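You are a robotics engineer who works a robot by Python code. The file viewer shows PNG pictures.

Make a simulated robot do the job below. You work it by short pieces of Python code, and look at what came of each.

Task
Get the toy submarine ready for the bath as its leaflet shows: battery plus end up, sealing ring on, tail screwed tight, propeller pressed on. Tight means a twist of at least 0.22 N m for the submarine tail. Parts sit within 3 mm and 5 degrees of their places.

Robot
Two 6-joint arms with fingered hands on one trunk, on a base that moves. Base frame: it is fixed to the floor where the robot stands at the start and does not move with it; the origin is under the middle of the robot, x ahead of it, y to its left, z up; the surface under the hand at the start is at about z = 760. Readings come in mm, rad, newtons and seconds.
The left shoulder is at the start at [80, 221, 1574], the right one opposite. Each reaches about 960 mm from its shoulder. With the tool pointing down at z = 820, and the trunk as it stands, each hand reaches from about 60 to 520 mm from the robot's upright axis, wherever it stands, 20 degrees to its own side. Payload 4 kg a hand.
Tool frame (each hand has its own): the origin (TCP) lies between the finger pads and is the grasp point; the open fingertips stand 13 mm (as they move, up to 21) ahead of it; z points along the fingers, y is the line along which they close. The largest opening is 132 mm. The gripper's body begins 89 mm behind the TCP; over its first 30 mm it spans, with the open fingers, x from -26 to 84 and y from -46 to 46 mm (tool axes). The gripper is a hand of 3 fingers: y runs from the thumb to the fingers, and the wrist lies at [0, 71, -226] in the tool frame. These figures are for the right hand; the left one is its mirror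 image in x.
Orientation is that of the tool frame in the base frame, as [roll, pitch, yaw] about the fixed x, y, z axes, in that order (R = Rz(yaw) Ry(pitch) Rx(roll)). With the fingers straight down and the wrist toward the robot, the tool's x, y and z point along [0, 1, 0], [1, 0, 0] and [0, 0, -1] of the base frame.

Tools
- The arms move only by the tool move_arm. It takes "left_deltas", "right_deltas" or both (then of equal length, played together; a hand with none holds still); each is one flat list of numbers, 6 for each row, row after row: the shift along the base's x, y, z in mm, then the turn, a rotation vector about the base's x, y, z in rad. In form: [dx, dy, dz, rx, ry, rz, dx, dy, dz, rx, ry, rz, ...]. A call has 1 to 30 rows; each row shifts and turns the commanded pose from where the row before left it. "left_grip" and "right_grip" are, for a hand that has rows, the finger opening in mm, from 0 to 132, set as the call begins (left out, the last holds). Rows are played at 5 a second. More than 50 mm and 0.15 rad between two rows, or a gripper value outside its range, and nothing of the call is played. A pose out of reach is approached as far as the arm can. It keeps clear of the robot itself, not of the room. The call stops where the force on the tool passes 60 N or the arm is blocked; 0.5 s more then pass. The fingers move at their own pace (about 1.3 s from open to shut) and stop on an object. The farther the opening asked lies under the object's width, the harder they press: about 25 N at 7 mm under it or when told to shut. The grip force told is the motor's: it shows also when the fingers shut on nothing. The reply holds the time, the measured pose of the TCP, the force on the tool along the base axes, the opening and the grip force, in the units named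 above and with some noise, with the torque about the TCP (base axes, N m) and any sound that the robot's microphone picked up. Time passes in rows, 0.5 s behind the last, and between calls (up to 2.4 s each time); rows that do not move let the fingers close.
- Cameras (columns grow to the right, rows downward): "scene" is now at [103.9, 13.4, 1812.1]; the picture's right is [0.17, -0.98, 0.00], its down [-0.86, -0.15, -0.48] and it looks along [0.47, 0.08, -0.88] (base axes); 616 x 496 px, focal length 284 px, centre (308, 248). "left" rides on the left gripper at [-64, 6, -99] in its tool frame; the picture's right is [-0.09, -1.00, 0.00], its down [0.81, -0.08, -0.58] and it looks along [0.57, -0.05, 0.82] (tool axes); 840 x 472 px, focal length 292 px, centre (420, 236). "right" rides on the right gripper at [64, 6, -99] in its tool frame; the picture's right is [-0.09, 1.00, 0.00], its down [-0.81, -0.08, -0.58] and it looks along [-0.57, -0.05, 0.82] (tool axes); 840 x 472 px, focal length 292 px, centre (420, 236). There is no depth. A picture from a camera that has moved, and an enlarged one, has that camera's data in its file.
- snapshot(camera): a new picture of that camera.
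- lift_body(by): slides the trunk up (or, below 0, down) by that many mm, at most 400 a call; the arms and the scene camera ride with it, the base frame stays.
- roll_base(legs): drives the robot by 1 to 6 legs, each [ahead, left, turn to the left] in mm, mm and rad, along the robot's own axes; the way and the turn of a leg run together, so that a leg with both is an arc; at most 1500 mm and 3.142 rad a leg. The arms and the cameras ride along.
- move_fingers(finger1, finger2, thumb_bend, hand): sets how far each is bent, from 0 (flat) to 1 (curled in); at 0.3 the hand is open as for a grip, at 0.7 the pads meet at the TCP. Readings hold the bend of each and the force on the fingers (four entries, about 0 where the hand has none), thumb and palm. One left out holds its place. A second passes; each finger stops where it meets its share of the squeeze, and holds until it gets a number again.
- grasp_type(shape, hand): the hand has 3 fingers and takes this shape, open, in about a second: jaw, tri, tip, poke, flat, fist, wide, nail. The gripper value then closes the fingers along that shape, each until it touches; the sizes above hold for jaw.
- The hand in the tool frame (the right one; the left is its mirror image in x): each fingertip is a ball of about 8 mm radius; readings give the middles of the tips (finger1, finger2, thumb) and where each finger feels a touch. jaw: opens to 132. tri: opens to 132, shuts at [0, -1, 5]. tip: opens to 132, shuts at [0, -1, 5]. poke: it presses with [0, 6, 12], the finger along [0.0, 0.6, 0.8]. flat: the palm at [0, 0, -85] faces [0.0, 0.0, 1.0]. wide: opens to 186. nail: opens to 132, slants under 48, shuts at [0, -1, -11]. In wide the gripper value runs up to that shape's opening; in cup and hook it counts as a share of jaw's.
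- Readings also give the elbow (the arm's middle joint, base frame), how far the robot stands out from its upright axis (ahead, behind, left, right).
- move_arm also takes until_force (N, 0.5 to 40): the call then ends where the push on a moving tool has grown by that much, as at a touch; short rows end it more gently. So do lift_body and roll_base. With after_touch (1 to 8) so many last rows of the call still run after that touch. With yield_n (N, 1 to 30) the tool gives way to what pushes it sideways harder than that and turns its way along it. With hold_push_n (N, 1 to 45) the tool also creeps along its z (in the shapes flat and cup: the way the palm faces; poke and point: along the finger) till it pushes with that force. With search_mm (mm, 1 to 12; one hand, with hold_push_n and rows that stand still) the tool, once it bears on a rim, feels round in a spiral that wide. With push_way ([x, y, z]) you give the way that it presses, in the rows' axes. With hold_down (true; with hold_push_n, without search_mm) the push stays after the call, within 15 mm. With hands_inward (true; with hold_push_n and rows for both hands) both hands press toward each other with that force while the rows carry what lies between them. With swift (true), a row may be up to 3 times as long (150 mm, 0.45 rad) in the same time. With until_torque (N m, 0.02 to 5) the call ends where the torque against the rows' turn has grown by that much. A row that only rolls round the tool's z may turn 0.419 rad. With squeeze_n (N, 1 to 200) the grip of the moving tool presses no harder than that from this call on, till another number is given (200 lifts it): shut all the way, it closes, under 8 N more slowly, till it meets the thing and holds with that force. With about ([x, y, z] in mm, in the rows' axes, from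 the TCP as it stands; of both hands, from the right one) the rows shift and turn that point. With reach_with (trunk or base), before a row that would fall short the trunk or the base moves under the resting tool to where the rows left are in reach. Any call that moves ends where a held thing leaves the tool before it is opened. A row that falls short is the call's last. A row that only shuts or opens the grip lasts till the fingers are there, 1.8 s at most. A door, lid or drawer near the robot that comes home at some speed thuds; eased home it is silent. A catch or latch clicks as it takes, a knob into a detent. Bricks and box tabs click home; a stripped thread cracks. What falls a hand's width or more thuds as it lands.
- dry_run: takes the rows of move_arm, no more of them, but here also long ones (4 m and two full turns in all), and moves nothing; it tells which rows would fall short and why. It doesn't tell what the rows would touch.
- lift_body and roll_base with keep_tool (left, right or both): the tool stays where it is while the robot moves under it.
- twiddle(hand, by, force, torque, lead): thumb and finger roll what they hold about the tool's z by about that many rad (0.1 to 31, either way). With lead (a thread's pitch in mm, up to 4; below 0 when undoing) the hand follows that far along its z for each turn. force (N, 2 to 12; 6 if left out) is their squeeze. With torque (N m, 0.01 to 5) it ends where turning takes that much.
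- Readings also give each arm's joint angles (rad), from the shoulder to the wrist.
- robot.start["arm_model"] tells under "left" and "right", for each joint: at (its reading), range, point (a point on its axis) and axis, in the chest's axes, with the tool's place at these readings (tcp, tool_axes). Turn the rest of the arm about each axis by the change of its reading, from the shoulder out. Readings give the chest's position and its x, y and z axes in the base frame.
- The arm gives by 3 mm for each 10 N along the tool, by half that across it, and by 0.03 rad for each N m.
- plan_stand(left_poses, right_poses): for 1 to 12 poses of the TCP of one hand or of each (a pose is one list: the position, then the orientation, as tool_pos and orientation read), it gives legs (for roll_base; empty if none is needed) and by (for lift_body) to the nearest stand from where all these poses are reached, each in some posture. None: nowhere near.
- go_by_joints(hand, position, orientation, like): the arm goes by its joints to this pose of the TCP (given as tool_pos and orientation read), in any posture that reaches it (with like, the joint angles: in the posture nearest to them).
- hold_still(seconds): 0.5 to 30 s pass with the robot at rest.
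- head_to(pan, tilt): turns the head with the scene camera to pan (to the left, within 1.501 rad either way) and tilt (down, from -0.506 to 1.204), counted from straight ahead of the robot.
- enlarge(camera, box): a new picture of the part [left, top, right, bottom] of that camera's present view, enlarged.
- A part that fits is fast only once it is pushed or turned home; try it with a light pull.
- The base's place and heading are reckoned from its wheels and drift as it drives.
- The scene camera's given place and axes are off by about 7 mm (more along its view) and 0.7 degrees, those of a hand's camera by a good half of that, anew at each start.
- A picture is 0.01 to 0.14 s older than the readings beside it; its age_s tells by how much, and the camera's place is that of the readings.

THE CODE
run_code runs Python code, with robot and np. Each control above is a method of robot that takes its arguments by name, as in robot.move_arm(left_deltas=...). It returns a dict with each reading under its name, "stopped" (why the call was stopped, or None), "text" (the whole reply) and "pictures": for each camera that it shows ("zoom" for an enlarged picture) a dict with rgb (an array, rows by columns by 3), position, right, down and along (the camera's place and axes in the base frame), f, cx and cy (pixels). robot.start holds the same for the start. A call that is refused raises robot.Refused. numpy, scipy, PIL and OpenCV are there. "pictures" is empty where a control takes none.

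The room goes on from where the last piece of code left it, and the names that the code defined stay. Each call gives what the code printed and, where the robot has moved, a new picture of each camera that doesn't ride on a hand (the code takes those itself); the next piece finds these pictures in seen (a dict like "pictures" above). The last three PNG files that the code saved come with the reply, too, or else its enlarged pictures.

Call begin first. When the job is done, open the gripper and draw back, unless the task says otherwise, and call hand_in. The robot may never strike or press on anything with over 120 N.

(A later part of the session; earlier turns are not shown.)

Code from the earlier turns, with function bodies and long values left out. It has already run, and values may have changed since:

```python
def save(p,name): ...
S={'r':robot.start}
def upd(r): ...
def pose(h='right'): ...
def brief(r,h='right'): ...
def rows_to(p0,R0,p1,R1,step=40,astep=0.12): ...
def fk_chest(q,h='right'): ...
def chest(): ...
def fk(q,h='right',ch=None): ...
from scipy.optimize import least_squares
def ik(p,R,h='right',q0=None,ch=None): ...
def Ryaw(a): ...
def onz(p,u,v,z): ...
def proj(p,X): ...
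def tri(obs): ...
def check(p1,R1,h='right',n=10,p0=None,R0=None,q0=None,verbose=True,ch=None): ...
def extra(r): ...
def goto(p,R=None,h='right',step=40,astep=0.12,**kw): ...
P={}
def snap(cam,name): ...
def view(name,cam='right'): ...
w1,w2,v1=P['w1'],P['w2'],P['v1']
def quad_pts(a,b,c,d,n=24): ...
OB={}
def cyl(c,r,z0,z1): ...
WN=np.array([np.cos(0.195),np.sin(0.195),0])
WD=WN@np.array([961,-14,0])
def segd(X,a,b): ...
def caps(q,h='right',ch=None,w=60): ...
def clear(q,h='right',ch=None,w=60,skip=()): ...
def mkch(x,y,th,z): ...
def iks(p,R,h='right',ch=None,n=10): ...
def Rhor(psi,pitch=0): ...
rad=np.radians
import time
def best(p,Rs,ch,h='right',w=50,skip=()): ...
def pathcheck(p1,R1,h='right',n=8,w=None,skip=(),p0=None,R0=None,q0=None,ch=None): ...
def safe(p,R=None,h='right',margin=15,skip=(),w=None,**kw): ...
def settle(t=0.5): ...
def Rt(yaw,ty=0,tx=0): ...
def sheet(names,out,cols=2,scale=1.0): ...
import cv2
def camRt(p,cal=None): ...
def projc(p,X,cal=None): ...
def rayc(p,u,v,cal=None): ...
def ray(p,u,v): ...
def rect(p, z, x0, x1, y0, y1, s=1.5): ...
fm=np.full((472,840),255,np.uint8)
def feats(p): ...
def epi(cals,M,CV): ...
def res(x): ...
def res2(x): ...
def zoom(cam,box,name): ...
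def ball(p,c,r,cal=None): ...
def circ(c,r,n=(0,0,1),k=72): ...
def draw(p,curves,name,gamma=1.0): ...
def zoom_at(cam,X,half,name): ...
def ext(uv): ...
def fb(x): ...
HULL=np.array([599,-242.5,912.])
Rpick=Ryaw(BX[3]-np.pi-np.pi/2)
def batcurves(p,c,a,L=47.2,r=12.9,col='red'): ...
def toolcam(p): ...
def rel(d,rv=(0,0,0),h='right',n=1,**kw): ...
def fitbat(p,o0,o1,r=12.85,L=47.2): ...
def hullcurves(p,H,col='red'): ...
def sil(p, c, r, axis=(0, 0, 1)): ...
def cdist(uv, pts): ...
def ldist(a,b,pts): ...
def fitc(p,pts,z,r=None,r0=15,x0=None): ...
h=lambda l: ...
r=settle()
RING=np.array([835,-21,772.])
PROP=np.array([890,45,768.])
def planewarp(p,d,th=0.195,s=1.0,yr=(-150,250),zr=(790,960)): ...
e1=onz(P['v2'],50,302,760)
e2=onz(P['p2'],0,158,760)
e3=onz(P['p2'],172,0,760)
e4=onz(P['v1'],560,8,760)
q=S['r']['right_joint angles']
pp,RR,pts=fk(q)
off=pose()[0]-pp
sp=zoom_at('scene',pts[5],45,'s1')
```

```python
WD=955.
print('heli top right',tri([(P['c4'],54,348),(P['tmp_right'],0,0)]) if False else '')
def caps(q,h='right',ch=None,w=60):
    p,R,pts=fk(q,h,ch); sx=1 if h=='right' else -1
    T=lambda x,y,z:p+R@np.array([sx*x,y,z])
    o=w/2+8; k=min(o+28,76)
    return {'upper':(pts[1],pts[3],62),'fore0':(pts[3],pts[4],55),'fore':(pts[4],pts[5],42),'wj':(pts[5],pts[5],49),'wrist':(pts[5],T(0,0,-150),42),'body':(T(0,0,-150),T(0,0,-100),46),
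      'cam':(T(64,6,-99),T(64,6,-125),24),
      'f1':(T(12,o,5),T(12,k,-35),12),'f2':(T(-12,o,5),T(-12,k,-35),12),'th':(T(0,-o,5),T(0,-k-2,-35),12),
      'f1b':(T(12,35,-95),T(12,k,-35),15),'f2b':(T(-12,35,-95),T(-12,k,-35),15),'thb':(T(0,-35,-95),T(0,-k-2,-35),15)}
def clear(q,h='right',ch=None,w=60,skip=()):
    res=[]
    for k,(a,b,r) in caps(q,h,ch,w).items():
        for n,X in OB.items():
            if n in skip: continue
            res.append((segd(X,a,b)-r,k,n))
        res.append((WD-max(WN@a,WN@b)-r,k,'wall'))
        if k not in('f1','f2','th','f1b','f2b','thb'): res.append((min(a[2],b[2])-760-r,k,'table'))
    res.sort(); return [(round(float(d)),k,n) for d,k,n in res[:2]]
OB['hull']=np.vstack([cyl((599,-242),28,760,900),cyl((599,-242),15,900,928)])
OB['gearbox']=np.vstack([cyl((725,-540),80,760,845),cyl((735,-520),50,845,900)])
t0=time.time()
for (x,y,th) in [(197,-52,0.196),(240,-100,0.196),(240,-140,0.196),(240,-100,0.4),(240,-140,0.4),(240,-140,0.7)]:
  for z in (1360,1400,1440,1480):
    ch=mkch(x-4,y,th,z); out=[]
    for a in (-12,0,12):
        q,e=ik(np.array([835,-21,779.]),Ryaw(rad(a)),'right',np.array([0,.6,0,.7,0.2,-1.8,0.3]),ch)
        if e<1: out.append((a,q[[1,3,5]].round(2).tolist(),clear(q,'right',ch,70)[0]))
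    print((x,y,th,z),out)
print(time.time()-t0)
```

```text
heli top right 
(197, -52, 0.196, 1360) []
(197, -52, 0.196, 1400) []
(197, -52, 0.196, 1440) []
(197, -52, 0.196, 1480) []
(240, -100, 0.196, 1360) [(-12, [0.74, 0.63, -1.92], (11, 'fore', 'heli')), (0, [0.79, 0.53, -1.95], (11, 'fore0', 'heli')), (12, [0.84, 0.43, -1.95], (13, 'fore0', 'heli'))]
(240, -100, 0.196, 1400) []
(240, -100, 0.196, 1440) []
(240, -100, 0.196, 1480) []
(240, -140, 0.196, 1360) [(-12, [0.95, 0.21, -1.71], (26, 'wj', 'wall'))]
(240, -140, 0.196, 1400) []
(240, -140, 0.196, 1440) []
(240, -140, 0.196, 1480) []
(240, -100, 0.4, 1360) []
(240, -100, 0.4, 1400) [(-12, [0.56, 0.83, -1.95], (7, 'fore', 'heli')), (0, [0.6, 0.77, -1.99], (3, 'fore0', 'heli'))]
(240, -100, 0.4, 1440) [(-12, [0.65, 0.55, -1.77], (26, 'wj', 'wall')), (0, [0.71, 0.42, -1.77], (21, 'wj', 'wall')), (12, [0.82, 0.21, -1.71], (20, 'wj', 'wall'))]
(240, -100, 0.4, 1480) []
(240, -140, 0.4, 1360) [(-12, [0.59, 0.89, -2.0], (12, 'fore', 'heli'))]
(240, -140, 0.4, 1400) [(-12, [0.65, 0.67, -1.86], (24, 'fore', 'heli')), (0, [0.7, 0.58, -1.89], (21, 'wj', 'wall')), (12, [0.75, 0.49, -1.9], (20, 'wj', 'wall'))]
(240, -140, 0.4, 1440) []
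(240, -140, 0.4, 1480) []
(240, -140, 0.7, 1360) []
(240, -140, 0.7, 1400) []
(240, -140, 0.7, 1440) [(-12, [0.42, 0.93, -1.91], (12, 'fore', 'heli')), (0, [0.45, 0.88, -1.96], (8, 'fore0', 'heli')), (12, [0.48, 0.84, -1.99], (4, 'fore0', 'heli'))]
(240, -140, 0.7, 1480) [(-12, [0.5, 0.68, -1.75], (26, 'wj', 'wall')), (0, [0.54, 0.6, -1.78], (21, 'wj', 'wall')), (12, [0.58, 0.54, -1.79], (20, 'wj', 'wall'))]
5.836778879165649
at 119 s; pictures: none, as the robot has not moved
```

```python
for z in (250,350): print('column foot',z,onz(w1,447,265,z),onz(w1,495,240,z),onz(w1,556,385,z))
print(tri([(w1,447,265),(v1,437,264)]),tri([(w1,495,240),(v1,487,238)]))
# column front edges, from two pictures taken at the present stand: planes through each edge
def plane(p,a,b):
    o,d1=ray(p,*a); _,d2=ray(p,*b); n=np.cross(d1,d2); return n/np.linalg.norm(n),o
def vline(obs,z=760):
    A=[];B=[]
    for p,a,b in obs:
        n,o=plane(p,a,b); A.append(n[:2]); B.append(n@o-n[2]*z)
    return np.linalg.lstsq(np.array(A),np.array(B),rcond=None)[0]
print('edgeL',vline([(P['c0'],(439,298),(449,470)),(P['c2'],(408,365),(399,470)),(P['c4'],(417,413),(413,470))]))
PROP=np.array([897,38,770.])
t0=time.time()
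for (x,y,th) in [(200,-60,1.2),(230,-70,1.2),(230,-110,1.0),(240,-130,1.2)]:
  for z in (1440,1480,1520):
    ch=mkch(x-4,y,th,z); out=[]
    for a in (-10,5):
        q,e=ik(np.array([835,-21,779.]),Ryaw(rad(a)),'right',np.array([0.8,.6,0,.7,0.2,-1.8,0.3]),ch)
        if e<1: out.append((a,q[[1,3,5]].round(2).tolist(),clear(q,'right',ch,70)[0]))
    for a in (110,135):
        q,e=ik(PROP+[0,0,8],Ryaw(rad(a)),'right',np.array([0.8,.6,0,.7,-0.6,-1.3,-1.5]),ch)
        if e<1: out.append((a,q[[1,3,5]].round(2).tolist(),clear(q,'right',ch,30)[0]))
    print((x,y,th,z),out)
```

```text
column foot 250 [-52.932 114.327 250.   ] [ -75.772 -113.348  250.   ] [-1292.023   216.861   250.   ]
column foot 350 [ 21.234  66.028 350.   ] [   0.802 -137.641  350.   ] [-1087.211   157.751   350.   ]
(array([-32.327,  99.974, 274.523]), [2.66, 2.66]) (array([-170.302,  -86.328,  121.858]), [4.61, 4.61])
edgeL [121.651  47.234]
(200, -60, 1.2, 1440) [(110, [0.28, 1.15, -1.47], (-23, 'fore', 'heli')), (135, [0.19, 1.27, -1.21], (-32, 'fore', 'heli'))]
(200, -60, 1.2, 1480) [(-10, [0.33, 0.96, -1.96], (6, 'fore', 'heli')), (5, [0.34, 0.94, -1.98], (6, 'fore0', 'heli')), (110, [0.32, 0.96, -1.36], (5, 'fore', 'heli')), (135, [0.22, 1.1, -1.11], (-10, 'fore', 'heli'))]
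(200, -60, 1.2, 1520) [(-10, [0.41, 0.69, -1.78], (25, 'wj', 'wall')), (5, [0.43, 0.67, -1.79], (21, 'wj', 'wall')), (110, [0.41, 0.69, -1.23], (22, 'body', 'wall')), (135, [0.29, 0.88, -0.99], (14, 'fore', 'heli'))]
(230, -70, 1.2, 1440) [(110, [0.2, 1.25, -1.52], (-28, 'fore', 'heli')), (135, [0.12, 1.36, -1.26], (-35, 'fore', 'heli'))]
(230, -70, 1.2, 1480) [(-10, [0.23, 1.1, -2.0], (-2, 'fore', 'heli')), (110, [0.24, 1.07, -1.42], (-2, 'fore', 'heli')), (135, [0.15, 1.2, -1.16], (-14, 'fore', 'heli'))]
(230, -70, 1.2, 1520) [(-10, [0.29, 0.88, -1.85], (25, 'wj', 'wall')), (5, [0.3, 0.86, -1.86], (21, 'wj', 'wall')), (110, [0.31, 0.85, -1.3], (22, 'body', 'wall')), (135, [0.2, 1.0, -1.05], (9, 'fore', 'heli'))]
(230, -110, 1.0, 1440) [(110, [0.35, 1.04, -1.57], (-17, 'fore0', 'heli')), (135, [0.25, 1.18, -1.33], (-28, 'fore', 'heli'))]
(230, -110, 1.0, 1480) [(-10, [0.3, 0.99, -1.93], (4, 'fore', 'heli')), (5, [0.33, 0.96, -1.97], (5, 'fore0', 'heli')), (110, [0.41, 0.82, -1.45], (13, 'fore0', 'heli')), (135, [0.3, 1.0, -1.22], (-3, 'fore', 'heli'))]
(230, -110, 1.0, 1520) [(-10, [0.38, 0.74, -1.76], (25, 'wj', 'wall')), (5, [0.41, 0.69, -1.79], (21, 'wj', 'wall')), (110, [0.55, 0.45, -1.27], (22, 'body', 'wall')), (135, [0.37, 0.75, -1.1], (22, 'body', 'wall'))]
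(240, -130, 1.2, 1440) [(110, [0.26, 1.17, -1.59], (-23, 'fore', 'heli')), (135, [0.17, 1.29, -1.33], (-33, 'fore', 'heli'))]
(240, -130, 1.2, 1480) [(-10, [0.23, 1.1, -1.97], (-2, 'fore', 'heli')), (5, [0.25, 1.07, -2.01], (-1, 'fore0', 'heli')), (110, [0.31, 0.98, -1.48], (2, 'fore0', 'heli')), (135, [0.2, 1.13, -1.23], (-10, 'fore', 'heli'))]
(240, -130, 1.2, 1520) [(-10, [0.29, 0.88, -1.82], (25, 'wj', 'wall')), (5, [0.31, 0.85, -1.85], (21, 'wj', 'wall')), (110, [0.39, 0.73, -1.34], (22, 'body', 'wall')), (135, [0.26, 0.91, -1.12], (15, 'fore', 'heli'))]
at 119 s; pictures: none, as the robot has not moved
```

```python
def basepose(): return np.array(S['r']['robot x, y, heading'])
def leg_to(x,y,th):
    b=basepose(); dth=th-b[2]; D=np.array([x-b[0],y-b[1]]); a=-(b[2]+dth/2)
    v=np.array([[np.cos(a),-np.sin(a)],[np.sin(a),np.cos(a)]])@D/np.sinc(dth/2/np.pi)
    return [float(v[0]),float(v[1]),float(dth)]
hov=(np.array([810,-140,1050.]),Rt(-105,10))
q,e,c=pathcheck(*hov); print(q,e,c)
b=basepose()
for s_ in np.linspace(0,1,6):
    x=b+(np.array([230,-110,1.0])-b)*s_; ch=mkch(x[0]-4,x[1],x[2],1550)
    q,e=ik(hov[0],hov[1],'right',q,ch); print(x,q,round(e,1),clear(q,'right',ch,70))
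for zc in (1520,1535):
  ch=mkch(226,-110,1.0,zc); p0,R0=hov; qq=q
  for p,R in [([830,-60,950],Rt(-90)),([835,-21,860],Rt(-55)),([835,-21,815],Rt(-8)),([835,-21,779],Rt(-8))]:
    qq,e,c=pathcheck(p,R,w=72,p0=p0,R0=R0,q0=qq,ch=ch); print(zc,p,qq,round(e,1),c); p0,R0=np.array(p,float),R
```

```text
[ 0.072  0.21   0.     1.797  0.576 -1.561  2.023] 1.0649415016047281e-12 (92, 'f2', 'heli')
[197.9   -51.2     0.196] [ 0.071  0.189  0.     1.733  0.578 -1.489  1.976] 0.0 [(94, 'f1', 'sub'), (104, 'th', 'heli')]
[204.32  -62.96    0.357] [ 0.246  0.091  0.     1.857  0.582 -1.519  1.98 ] 0.0 [(94, 'f1', 'sub'), (104, 'th', 'heli')]
[210.74  -74.72    0.518] [ 0.437  0.002  0.     1.962  0.594 -1.547  1.965] 0.0 [(94, 'f1', 'sub'), (104, 'th', 'heli')]
[217.16  -86.48    0.678] [ 0.646 -0.075  0.     2.045  0.612 -1.578  1.931] 0.0 [(94, 'f1', 'sub'), (104, 'th', 'heli')]
[223.58  -98.24    0.839] [ 0.875 -0.137  0.     2.108  0.637 -1.614  1.88 ] 0.0 [(94, 'f1', 'sub'), (104, 'th', 'heli')]
[ 230. -110.    1.] [ 1.119 -0.18   0.     2.148  0.665 -1.658  1.818] 0.0 [(94, 'f1', 'sub'), (104, 'th', 'heli')]
1520 [830, -60, 950] [ 0.916 -0.014  0.     1.783  0.696 -1.67   1.764] 0.0 (67, 'cam', 'wall')
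1520 [835, -21, 860] [ 0.804  0.142  0.     1.335  0.639 -1.76   1.189] 0.0 (50, 'fore', 'heli')
1520 [835, -21, 815] [ 0.716  0.313  0.     0.964  0.283 -1.918  0.433] 0.0 (24, 'wj', 'wall')
1520 [835, -21, 779] [ 0.716  0.387  0.     0.732  0.271 -1.766  0.388] 0.0 (24, 'wj', 'wall')
1535 [830, -60, 950] [ 0.916 -0.017  0.     1.743  0.694 -1.637  1.736] 0.0 (67, 'cam', 'wall')
1535 [835, -21, 860] [ 0.804  0.152  0.     1.278  0.634 -1.722  1.16 ] 0.0 (55, 'cam', 'wall')
1535 [835, -21, 815] [ 0.716  0.338  0.     0.878  0.277 -1.86   0.415] 0.0 (24, 'wj', 'wall')
1535 [835, -21, 779] [ 0.716  0.439  0.     0.593  0.267 -1.682  0.365] 0.0 (24, 'wj', 'wall')
at 119 s; pictures: none, as the robot has not moved
```

```python
safe(*hov,right_grip=70)
r=upd(robot.lift_body(by=1525-chest()[0][2],keep_tool='right')); brief(r); extra(r)
leg=leg_to(230,-110,1.0); print(leg)
r=upd(robot.roll_base(legs=[leg],keep_tool='right')); brief(r); extra(r); print(basepose(),chest()[0],r['right_joint angles'])
r=upd(robot.head_to(pan=-0.85,tilt=1.1))
view('v3'); zoom_at('right',RING,60,'r3'); zoom_at('right',PROP,60,'p3'); sheet(['v3','r3','p3'],'a')
```

```text
t 120.2 stopped None right [809.1, -141.3, 1049.2] [3.135, -0.176, -0.259] F [-0.6, 0.1, 0.4] T [0.01, -0.01, 0.02] w 69.3 ff 0.1
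  > right joints allow a turn about the tool's z of: [0.873, -0.698]
t 120.9 stopped None right [809.1, -141.1, 1049.3] [3.135, -0.176, -0.261] F [0.8, 0.4, -0.6] T [-0.01, 0.03, -0.01] w 69.4 ff 0.1
[-6.839767129869656, -68.4402732773322, 0.804]
t 127.8 stopped None right [808.7, -137.8, 1049.7] [3.14, -0.178, -0.255] F [1.2, 0.3, 0.5] T [-0.02, -0.01, 0.01] w 69.4 ff 0.0
[ 230.1  -112.1     1.01] [ 228.5 -110.  1523.4] [1.129, -0.164, 0.0, 2.218, 0.677, -1.726, 1.864]
at 129 s; pictures: scene, tmp_right.png, p3.png, a.png
```

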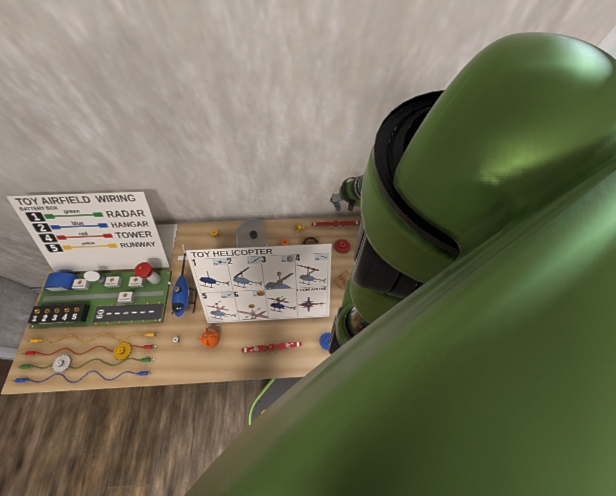

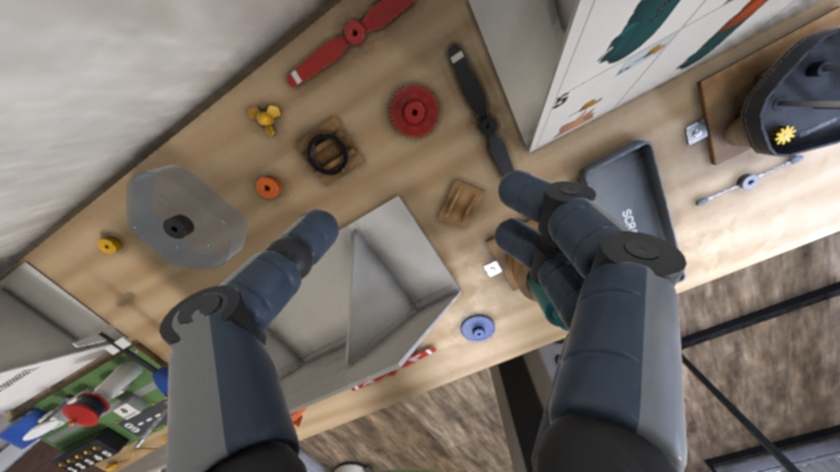

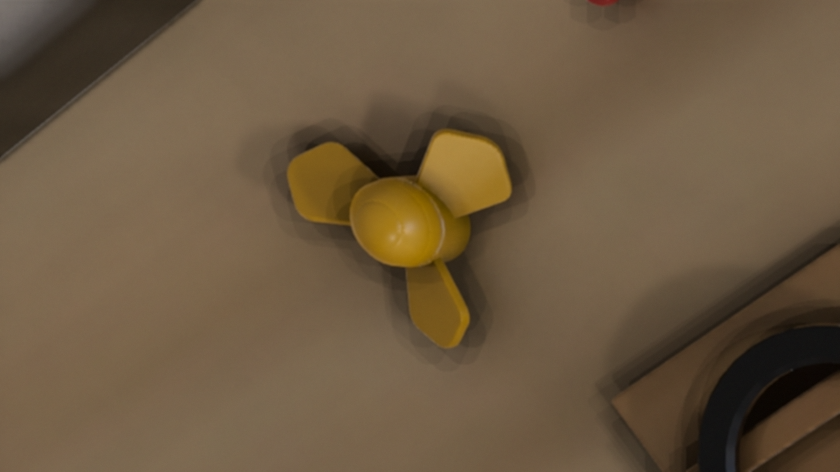

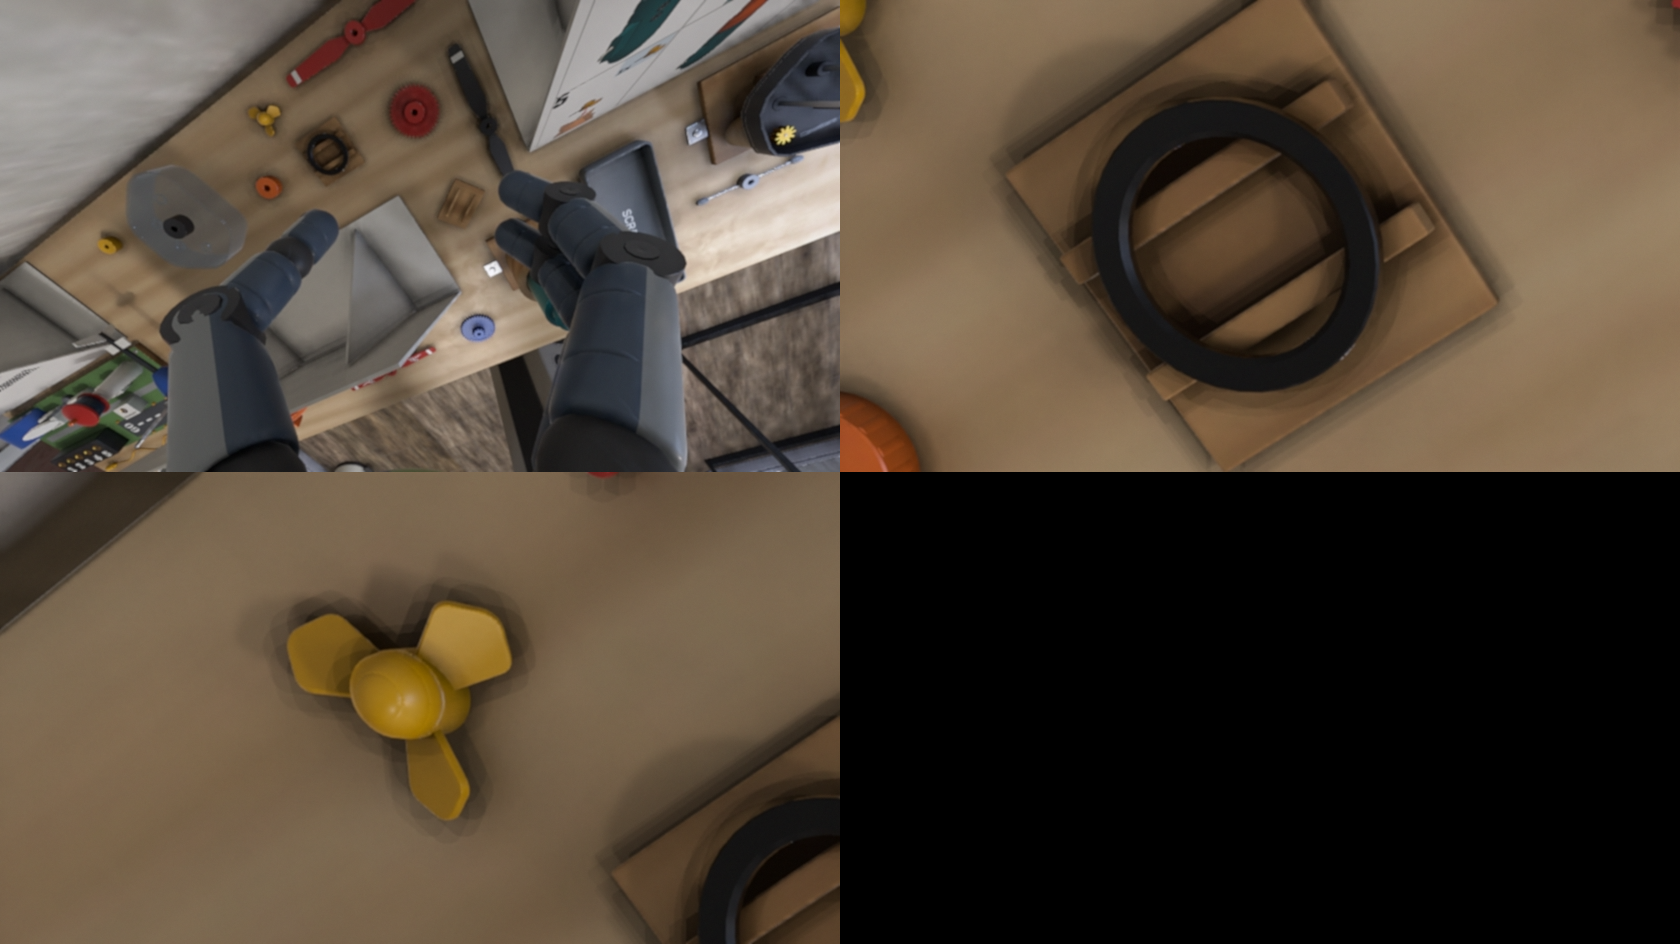

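```python
print(onz(P['r3'],166,176,763),onz(P['r2'],173,186,763),onz(P['r1'],232,75,763))
print(onz(P['r3'],658,301,763),onz(P['r2'],670,268,763),onz(P['r1'],614,403,763))
print(onz(P['v3'],399,196,763),onz(P['v2'],410,209,763),onz(P['v3'],459,291,763),onz(P['v2'],481,304,763))
safe([830,-60,950],Rt(-90),step=25); settle(); zoom_at('right',RING,80,'r4'); zoom_at('right',PROP,60,'p4')
safe([835,-21,860],Rt(-55),step=20,astep=0.1); settle(); zoom_at('right',RING,110,'r5'); zoom_at('right',PROP,70,'p5'); view('v')
sheet(['r4','p4','r5','p5','v'],'a')
```

```text
[860.43  22.89 763.  ] [862.4    20.059 763.   ] [862.475  19.629 763.   ]
[808.072 -55.498 763.   ] [809.485 -58.227 763.   ] [808.426 -58.302 763.   ]
[749.518 -81.132 763.   ] [749.946 -83.19  763.   ] [ 566.65  -115.036  763.   ] [ 567.246 -117.584  763.   ]
t 131.0 stopped None right [828.9, -59.8, 950.1] [-3.141, -0.001, 0.003] F [0.2, -0.9, -0.8] T [-0.01, 0.03, 0.02] w 69.4 ff 0.1
  > right joints allow a turn about the tool's z of: [1.222, -0.524]
t 133.3 stopped None right [836.2, -21.7, 859.9] [-3.141, 0.007, 0.605] F [-0.9, 0.8, -0.8] T [-0.01, -0.02, 0.0] w 69.4 ff 0.0
  > right joints allow a turn about the tool's z of: [1.745, -0.524]
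at 134 s; pictures: scene, p5.png, v.png, a.png
```

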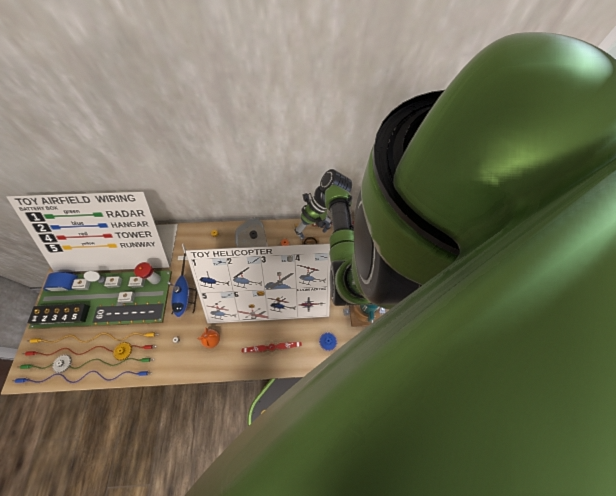

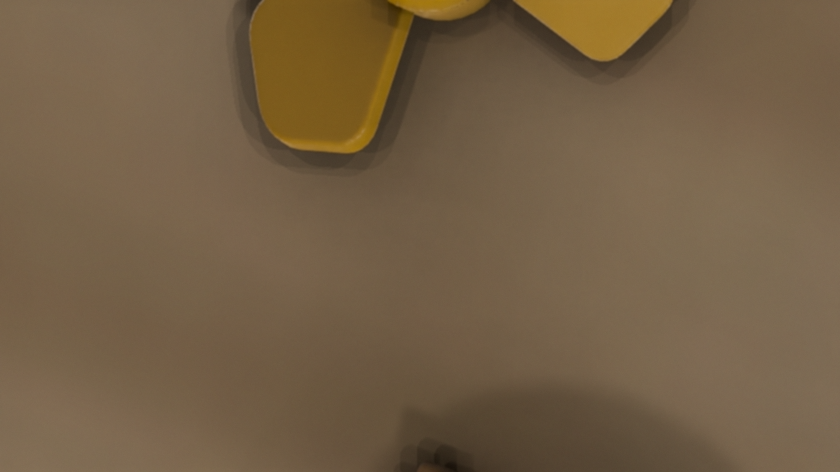

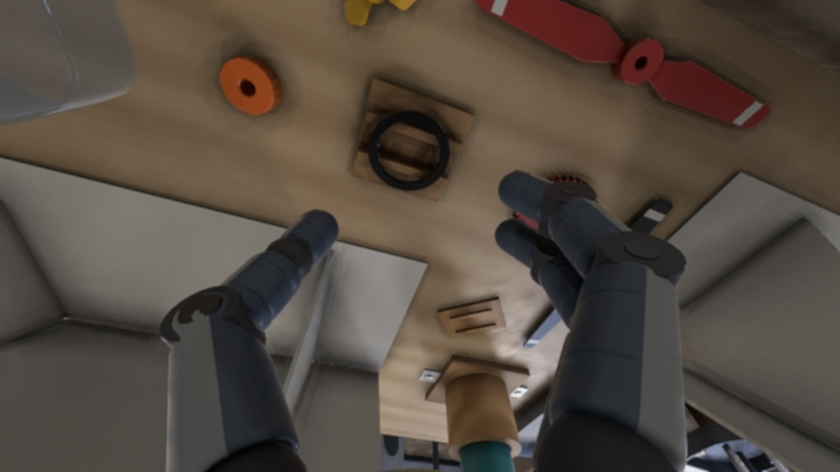

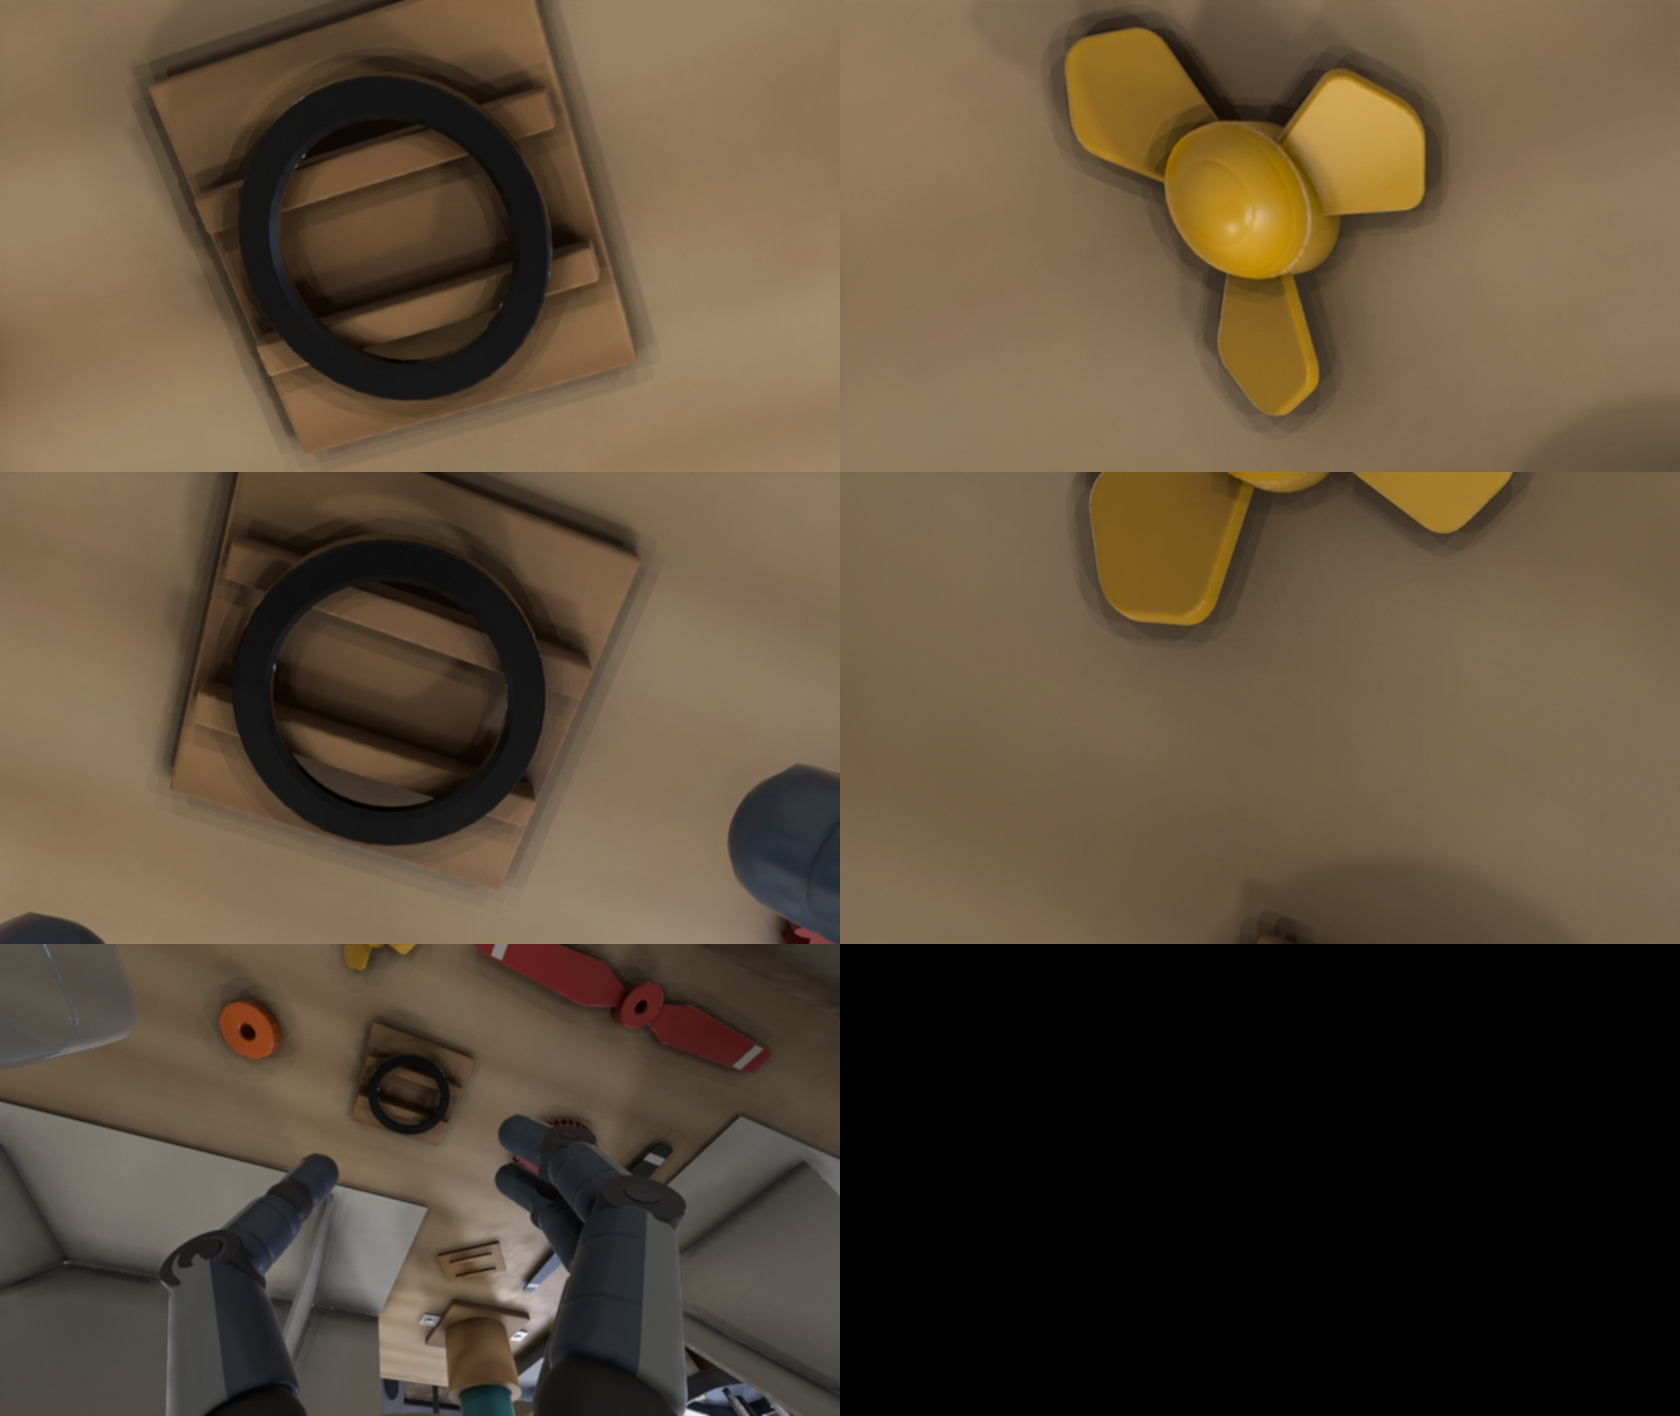

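```python
r=safe([834,-19,818],Rt(-3),step=15,astep=0.08); print(r['right_joint angles'],r['right_elbow']); settle(); zoom_at('right',RING,120,'r6')
def ringmask(p,thr=42):
    a=np.asarray(p['rgb']).astype(int); g=cv2.GaussianBlur(a.astype(np.float32),(0,0),1.0)
    m=((g[...,0]-g[...,2]<7)&(g.max(2)<thr+25)&(g[...,2]-g[...,0]<14)).astype(np.uint8)
    m=cv2.morphologyEx(m,cv2.MORPH_OPEN,np.ones((5,5))); m=cv2.morphologyEx(m,cv2.MORPH_CLOSE,np.ones((5,5)))
    return m
def ringedges(p,c):
    m=ringmask(p); cs,hier=cv2.findContours(m,cv2.RETR_CCOMP,cv2.CHAIN_APPROX_NONE)
    uv=projc(p,c)[0]; best_=None
    for i,cn in enumerate(cs):
        if hier[0][i][3]<0 and cv2.pointPolygonTest(cn,(float(uv[0]),float(uv[1])),False)>0: best_=i
    inner=max([cs[i] for i in range(len(cs)) if hier[0][i][3]==best_],key=len)
    return cs[best_][::12,0]+0.5,inner[::12,0]+0.5
ED={n:ringedges(P[n],RING) for n in('r3','r4','r5','r6')}
def ringres(p,ed,x):
    o,i=ed; out=[]
    def rad_(pts,z): return np.array([np.linalg.norm(onz(p,u,v,z)[:2]-x[:2]) for u,v in pts])
    zt,zb=x[2]+x[5]/2,x[2]-x[5]/2
    return np.r_[np.minimum(rad_(o,zt),rad_(o,zb))-x[3],np.maximum(rad_(i,zt),rad_(i,zb))-x[4]]
def fitring(names,x0,fix=None):
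    def f(x):
        out=[]
        for k,n in enumerate(names):
            dx=x[6+2*k:8+2*k]; xx=x[:6].copy(); xx[:2]+=dx
            out+=list(ringres(P[n],ED[n],xx)/0.3)+list(dx/0.5*3)
        return np.array(out)
    s=least_squares(f,np.r_[x0,np.zeros(2*len(names))],loss='soft_l1',diff_step=1e-5); print(s.x,np.median(np.abs(s.fun))); return s.x
xr=fitring(['r3','r4','r5','r6'],[834,-19,774,27,21,3])
p=P['r6']; draw(p,[(projc(p,circ([xr[0],xr[1],xr[2]+s_*xr[5]/2],r_)),'red') for s_ in(-1,1) for r_ in xr[3:5]]+[([e],'lime') for e in np.vstack(ED['r6'])],'a',0.7)
print('plate',tri([(P['r4'],149,88),(P['r3'],166,176)]),tri([(P['r4'],636,362),(P['r3'],658,301),(P['r5'],499,417)]),tri([(P['r4'],305,453),(P['r5'],171,316)]))
```

```text
t 136.6 stopped None right [833.3, -18.7, 818.6] [-3.138, -0.003, 1.521] F [0.5, 0.0, 0.4] T [0.01, 0.01, 0.01] w 69.4 ff 0.1
  > right joints allow a turn about the tool's z of: [2.618, -3.491]
[0.71, 0.307, 0.0, 0.977, 0.243, -1.943, 0.356] [599.9, -117.7, 1176.5]
[833.731 -16.29  770.919  26.368  20.603   1.032   0.266   1.153  -0.142   0.024  -1.174  -0.136   0.217  -0.097] 0.33668280318914634
plate (array([860.691,  22.157, 763.862]), [0.41, 0.41]) (array([807.385, -55.161, 762.031]), [0.38, 0.57, 0.62]) (array([795.077,  10.296, 761.981]), [0.21, 0.21])
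at 137 s; pictures: scene, tmp_right.png, r6.png, a.png
```

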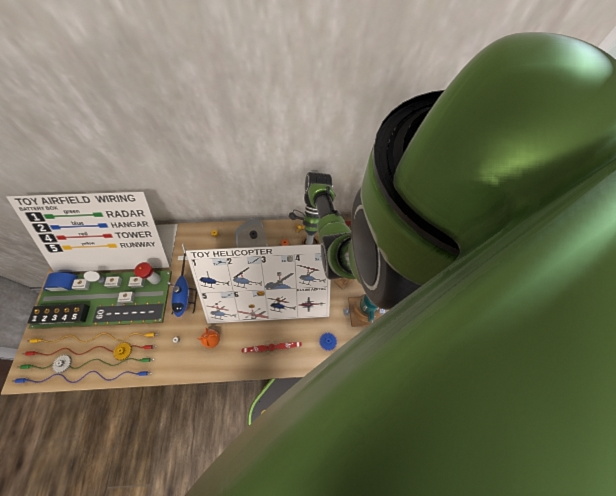

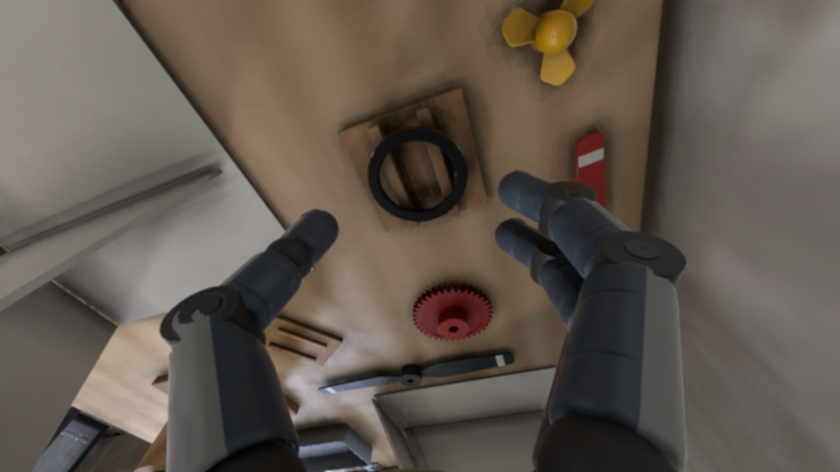

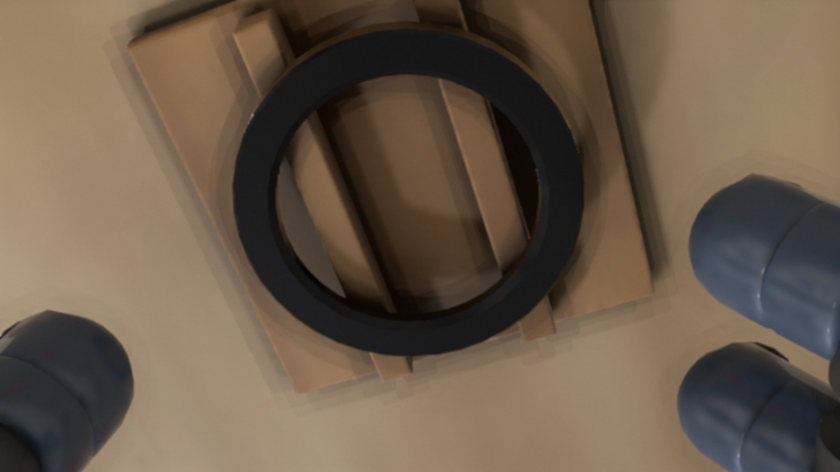

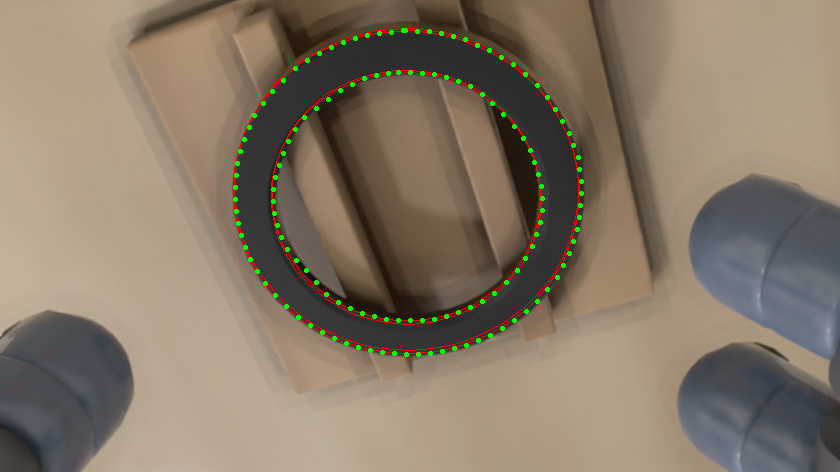

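```python
RING=np.array([833.9,-16.4,771.])
tp,tR=toolcam(P['r6']); print(tp,pose()[0],tR.as_euler('xyz'))
d=RING+[0,0,16]-tR.apply([0,0.6,0])-tp; print(d)
rel(d,n=4,until_force=4); r=settle(); print(r['right_joint angles'])
p=zoom('right',[280,130,560,287],'r7'); tp,tR=toolcam(p); print(tp)
ED['r7']=None
draw(p,[(projc(p,circ(RING,r_)),'red') for r_ in xr[3:5]],'a',0.7)
```

```text
[834.36  -18.369 818.021] [833.2 -17.8 817.6] [-3.14  -0.005  1.521]
[ -1.059   1.999 -31.019]
t 138.9 stopped None right [832.5, -17.7, 786.5] [-3.138, -0.003, 1.521] F [-0.2, 0.1, -0.2] T [0.0, -0.01, -0.02] w 69.4 ff 0.1
  > right joints allow a turn about the tool's z of: [2.618, -3.491]
[0.705, 0.361, 0.0, 0.792, 0.236, -1.815, 0.332]
[833.058 -16.793 786.736]
at 139 s; pictures: scene, r7.png, a.png
```

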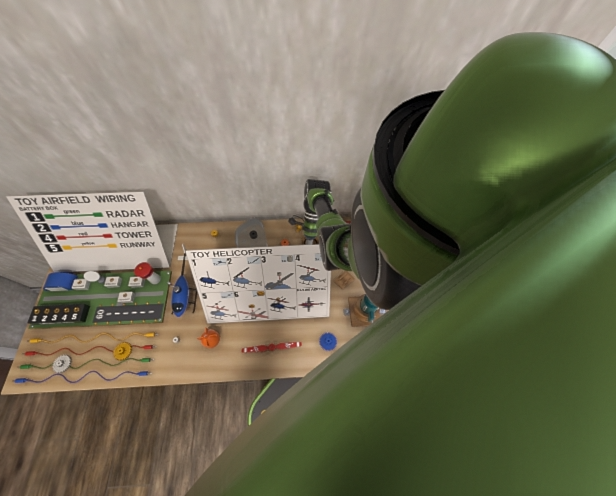

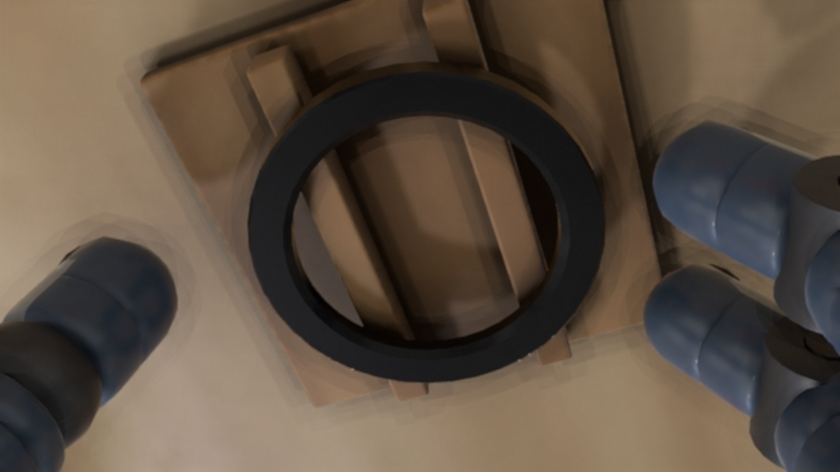

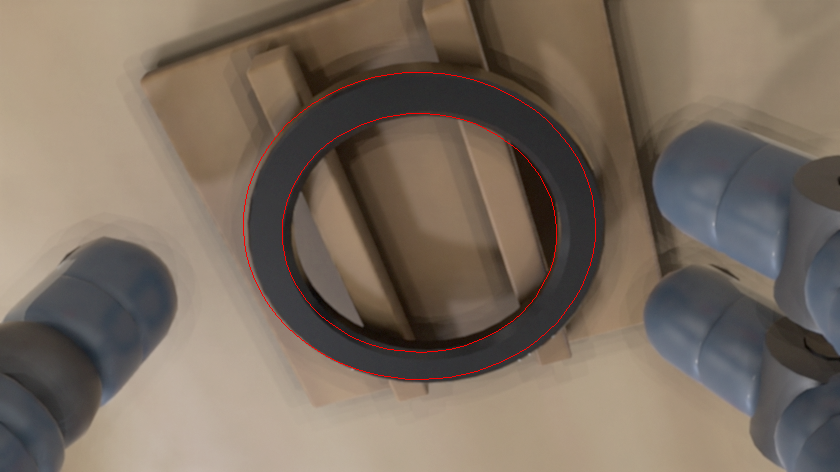

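```python
rel([1.2,0,-7],n=3,until_force=2)
r=rel([0,0,-10],n=20,until_force=2); r=settle(); brief(r); print(r['right_finger forces'],r['right_fingertips'])
p=zoom('right',[280,130,560,287],'r8'); print(toolcam(p)[0])
```

```text
t 141.1 stopped None right [833.1, -17.0, 780.1] [-3.14, -0.003, 1.521] F [-0.1, -0.8, -0.1] T [0.02, -0.01, -0.01] w 69.4 ff 0.1
  > right joints allow a turn about the tool's z of: [2.618, -3.491]
t 144.4 stopped stopped in row 14 (right hand): the force on the tool changed by as much as was asked; the commanded pose now lies on the row's line, as far along as the tool got right [834.2, -16.3, 774.2] [-3.14, -0.003, 1.521] F [0.3, -0.3, -0.1] T [0.01, -0.01, 0.02] w 69.8 ff 0.0
  > right joints allow a turn about the tool's z of: [2.618, -3.491]
  > stopped in row 14 (right hand): the force on the tool changed by as much as was asked; the commanded pose now lies on the row's line, as far along as the tool got
t 145.0 stopped None right [834.0, -15.9, 773.9] [-3.14, -0.003, 1.521] F [0.6, 0.1, 0.9] T [-0.01, -0.06, 0.0] w 69.9 ff 0.1
[0.7, 0.8, 0.0, 0.1, 0.0, 0.0] [[11.6, 43.2, 5.4], [-11.8, 43.1, 4.7], [-0.2, -44.0, 3.8]]
[835.351 -17.039 773.447]
at 145 s; pictures: scene, r8.png
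```

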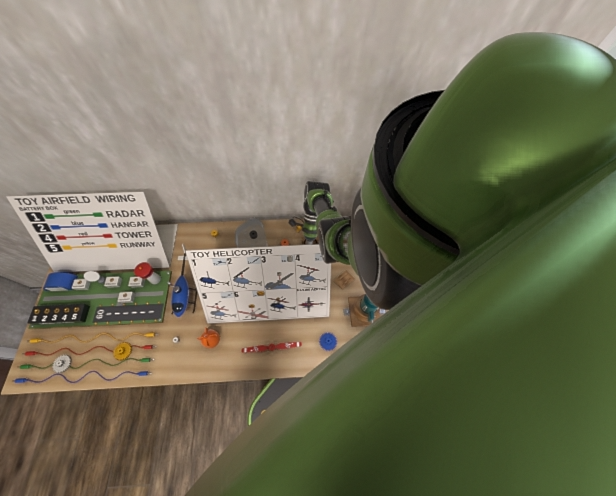

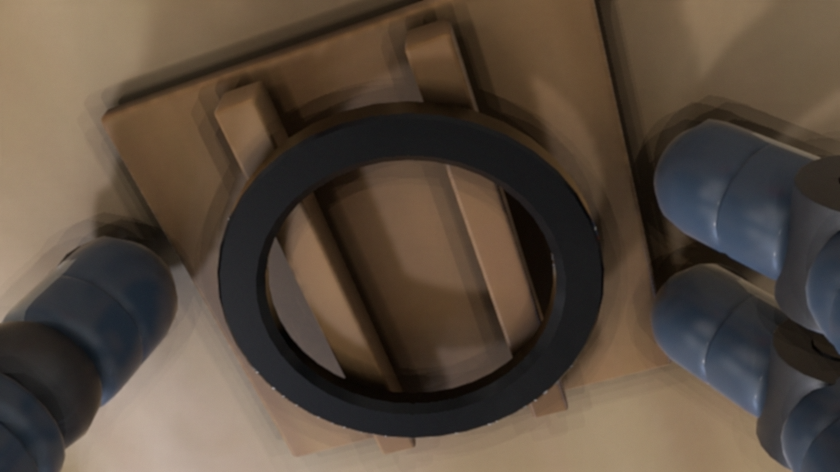

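```python
rel([0,0,2.7],n=2)
r=rel([0,0,0],n=4,right_grip=0,squeeze_n=5); r=settle(); brief(r); print(r['right_fingertips'],r['right_finger forces'])
p=zoom('right',[280,130,560,287],'r9')
r=rel([0,0,20],n=5); r=settle(); print(r['right_fingertips'],r['right_finger forces'])
p=zoom('right',[280,130,560,287],'r10')
```

```text
t 145.8 stopped None right [832.0, -15.6, 777.2] [-3.138, -0.003, 1.521] F [-0.1, 0.1, -0.1] T [-0.02, -0.03, -0.01] w 69.9 ff 0.2
  > right joints allow a turn about the tool's z of: [2.618, -3.491]
t 147.5 stopped None right [832.2, -15.5, 777.2] [-3.138, -0.003, 1.521] F [-0.1, 0.2, 0.1] T [0.0, 0.0, -0.03] w 49.4 ff 4.5
  > right joints allow a turn about the tool's z of: [2.618, -3.491]
t 148.0 stopped None right [832.4, -15.5, 777.3] [-3.14, -0.003, 1.521] F [0.7, -0.7, 0.1] T [0.0, 0.0, 0.0] w 48.5 ff 4.8
[[12.1, 32.5, 4.4], [-11.9, 33.7, 4.7], [0.7, -32.2, 5.1]] [3.1, 1.7, 0.0, 0.0, 4.7, 0.0]
t 149.5 stopped None right [832.7, -15.5, 797.6] [-3.138, -0.003, 1.521] F [-0.1, 0.6, -0.6] T [-0.04, 0.02, -0.02] w 48.5 ff 5.5
  > right joints allow a turn about the tool's z of: [2.618, -3.491]
[[12.1, 32.5, 4.4], [-11.9, 33.7, 4.7], [0.7, -32.2, 5.1]] [3.2, 1.7, 0.0, 0.0, 4.8, 0.1]
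at 150 s; pictures: scene, r9.png, r10.png
```

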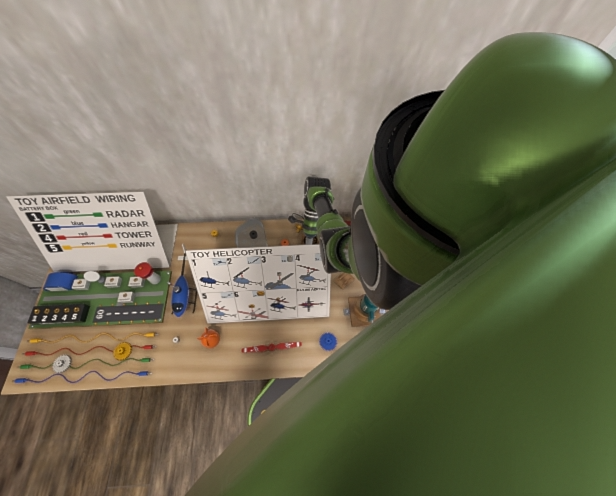

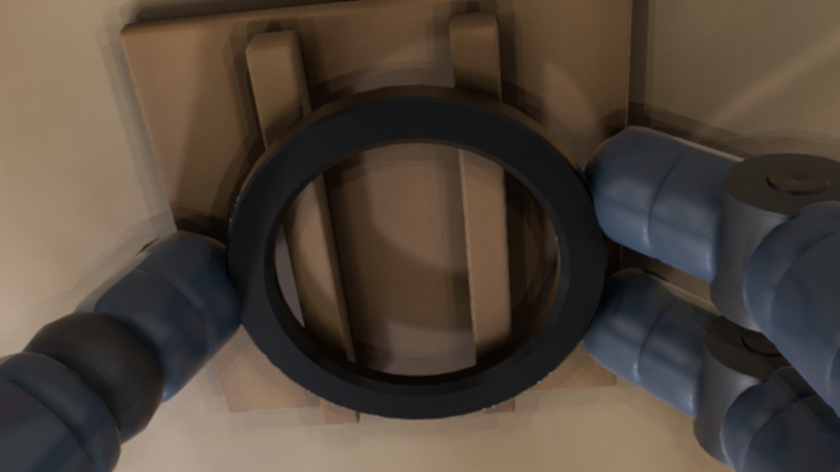

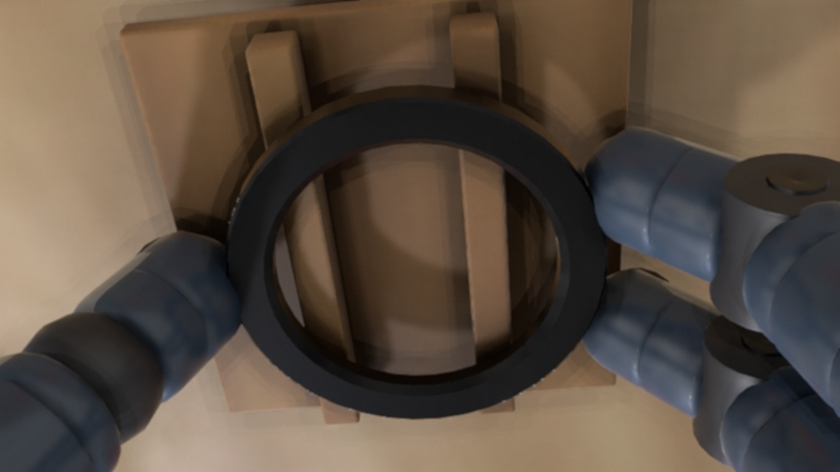

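```python
view('v')
print('plate corner',tri([(P['r4'],305,453),(P['r5'],171,316)]),tri([(P['r6'],128,45),(P['r7'],141,80),(P['r8'],102,119),(P['r4'],305,453),(P['r5'],171,316)]))
print('rail corner',tri([(P['r6'],234,35),(P['r7'],247,69),(P['r8'],214,107),(P['r4'],269,376),(P['r5'],194,248)]))
def ang(p,a,b,z):
    d=onz(p,*b,z)-onz(p,*a,z); return np.degrees(np.arctan2(d[1],d[0]))
a0=ang(P['r8'],(102,119),(290,453),763.5); a1=ang(P['r9'],(121,33),(229,411),763.5); print(a0,a1)
print(onz(P['r9'],121,33,763.5),onz(P['r9'],229,411,763.5),onz(P['r9'],614,385,763.5))
rel([0,0,-12],[0,0,rad(a0-a1)],n=6,until_force=2)
r=rel([0,0,-10],n=16,until_force=2); r=settle(); brief(r); print(r['right_finger forces'])
zoom('right',[280,130,560,287],'r11')
```

```text
plate corner (array([795.077,  10.296, 761.981]), [0.21, 0.21]) (array([795.672,  10.479, 760.95 ]), [0.41, 0.86, 1.35, 0.73, 1.19])
rail corner (array([813.218,  11.961, 767.867]), [0.3, 0.93, 1.26, 0.75, 1.16])
-80.09329383413208 -92.95263498519351
[801.249  21.734 763.5  ] [797.969 -41.858 763.5  ] [862.234 -45.035 763.5  ]
t 151.7 stopped None right [833.9, -15.3, 785.3] [3.138, -0.003, 1.74] F [0.4, 0.3, -0.1] T [0.01, -0.02, 0.0] w 48.5 ff 5.4
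  > right joints allow a turn about the tool's z of: [2.793, -3.142]
t 155.5 stopped stopped in row 16 (right hand): the force on the tool changed by as much as was asked; the commanded pose now lies on the row's line, as far along as the tool got right [833.9, -16.0, 778.1] [3.138, -0.001, 1.74] F [0.0, 1.5, -0.4] T [0.01, 0.01, 0.01] w 48.5 ff 5.3
  > right joints allow a turn about the tool's z of: [2.793, -3.142]
  > stopped in row 16 (right hand): the force on the tool changed by as much as was asked; the commanded pose now lies on the row's line, as far along as the tool got
t 156.0 stopped None right [833.7, -16.2, 778.2] [3.138, -0.001, 1.74] F [0.2, 0.2, -0.7] T [0.01, -0.01, -0.01] w 48.5 ff 5.0
[3.1, 1.9, 0.0, 0.0, 5.0, 0.1]
at 156 s; pictures: scene, v.png, r11.png
```

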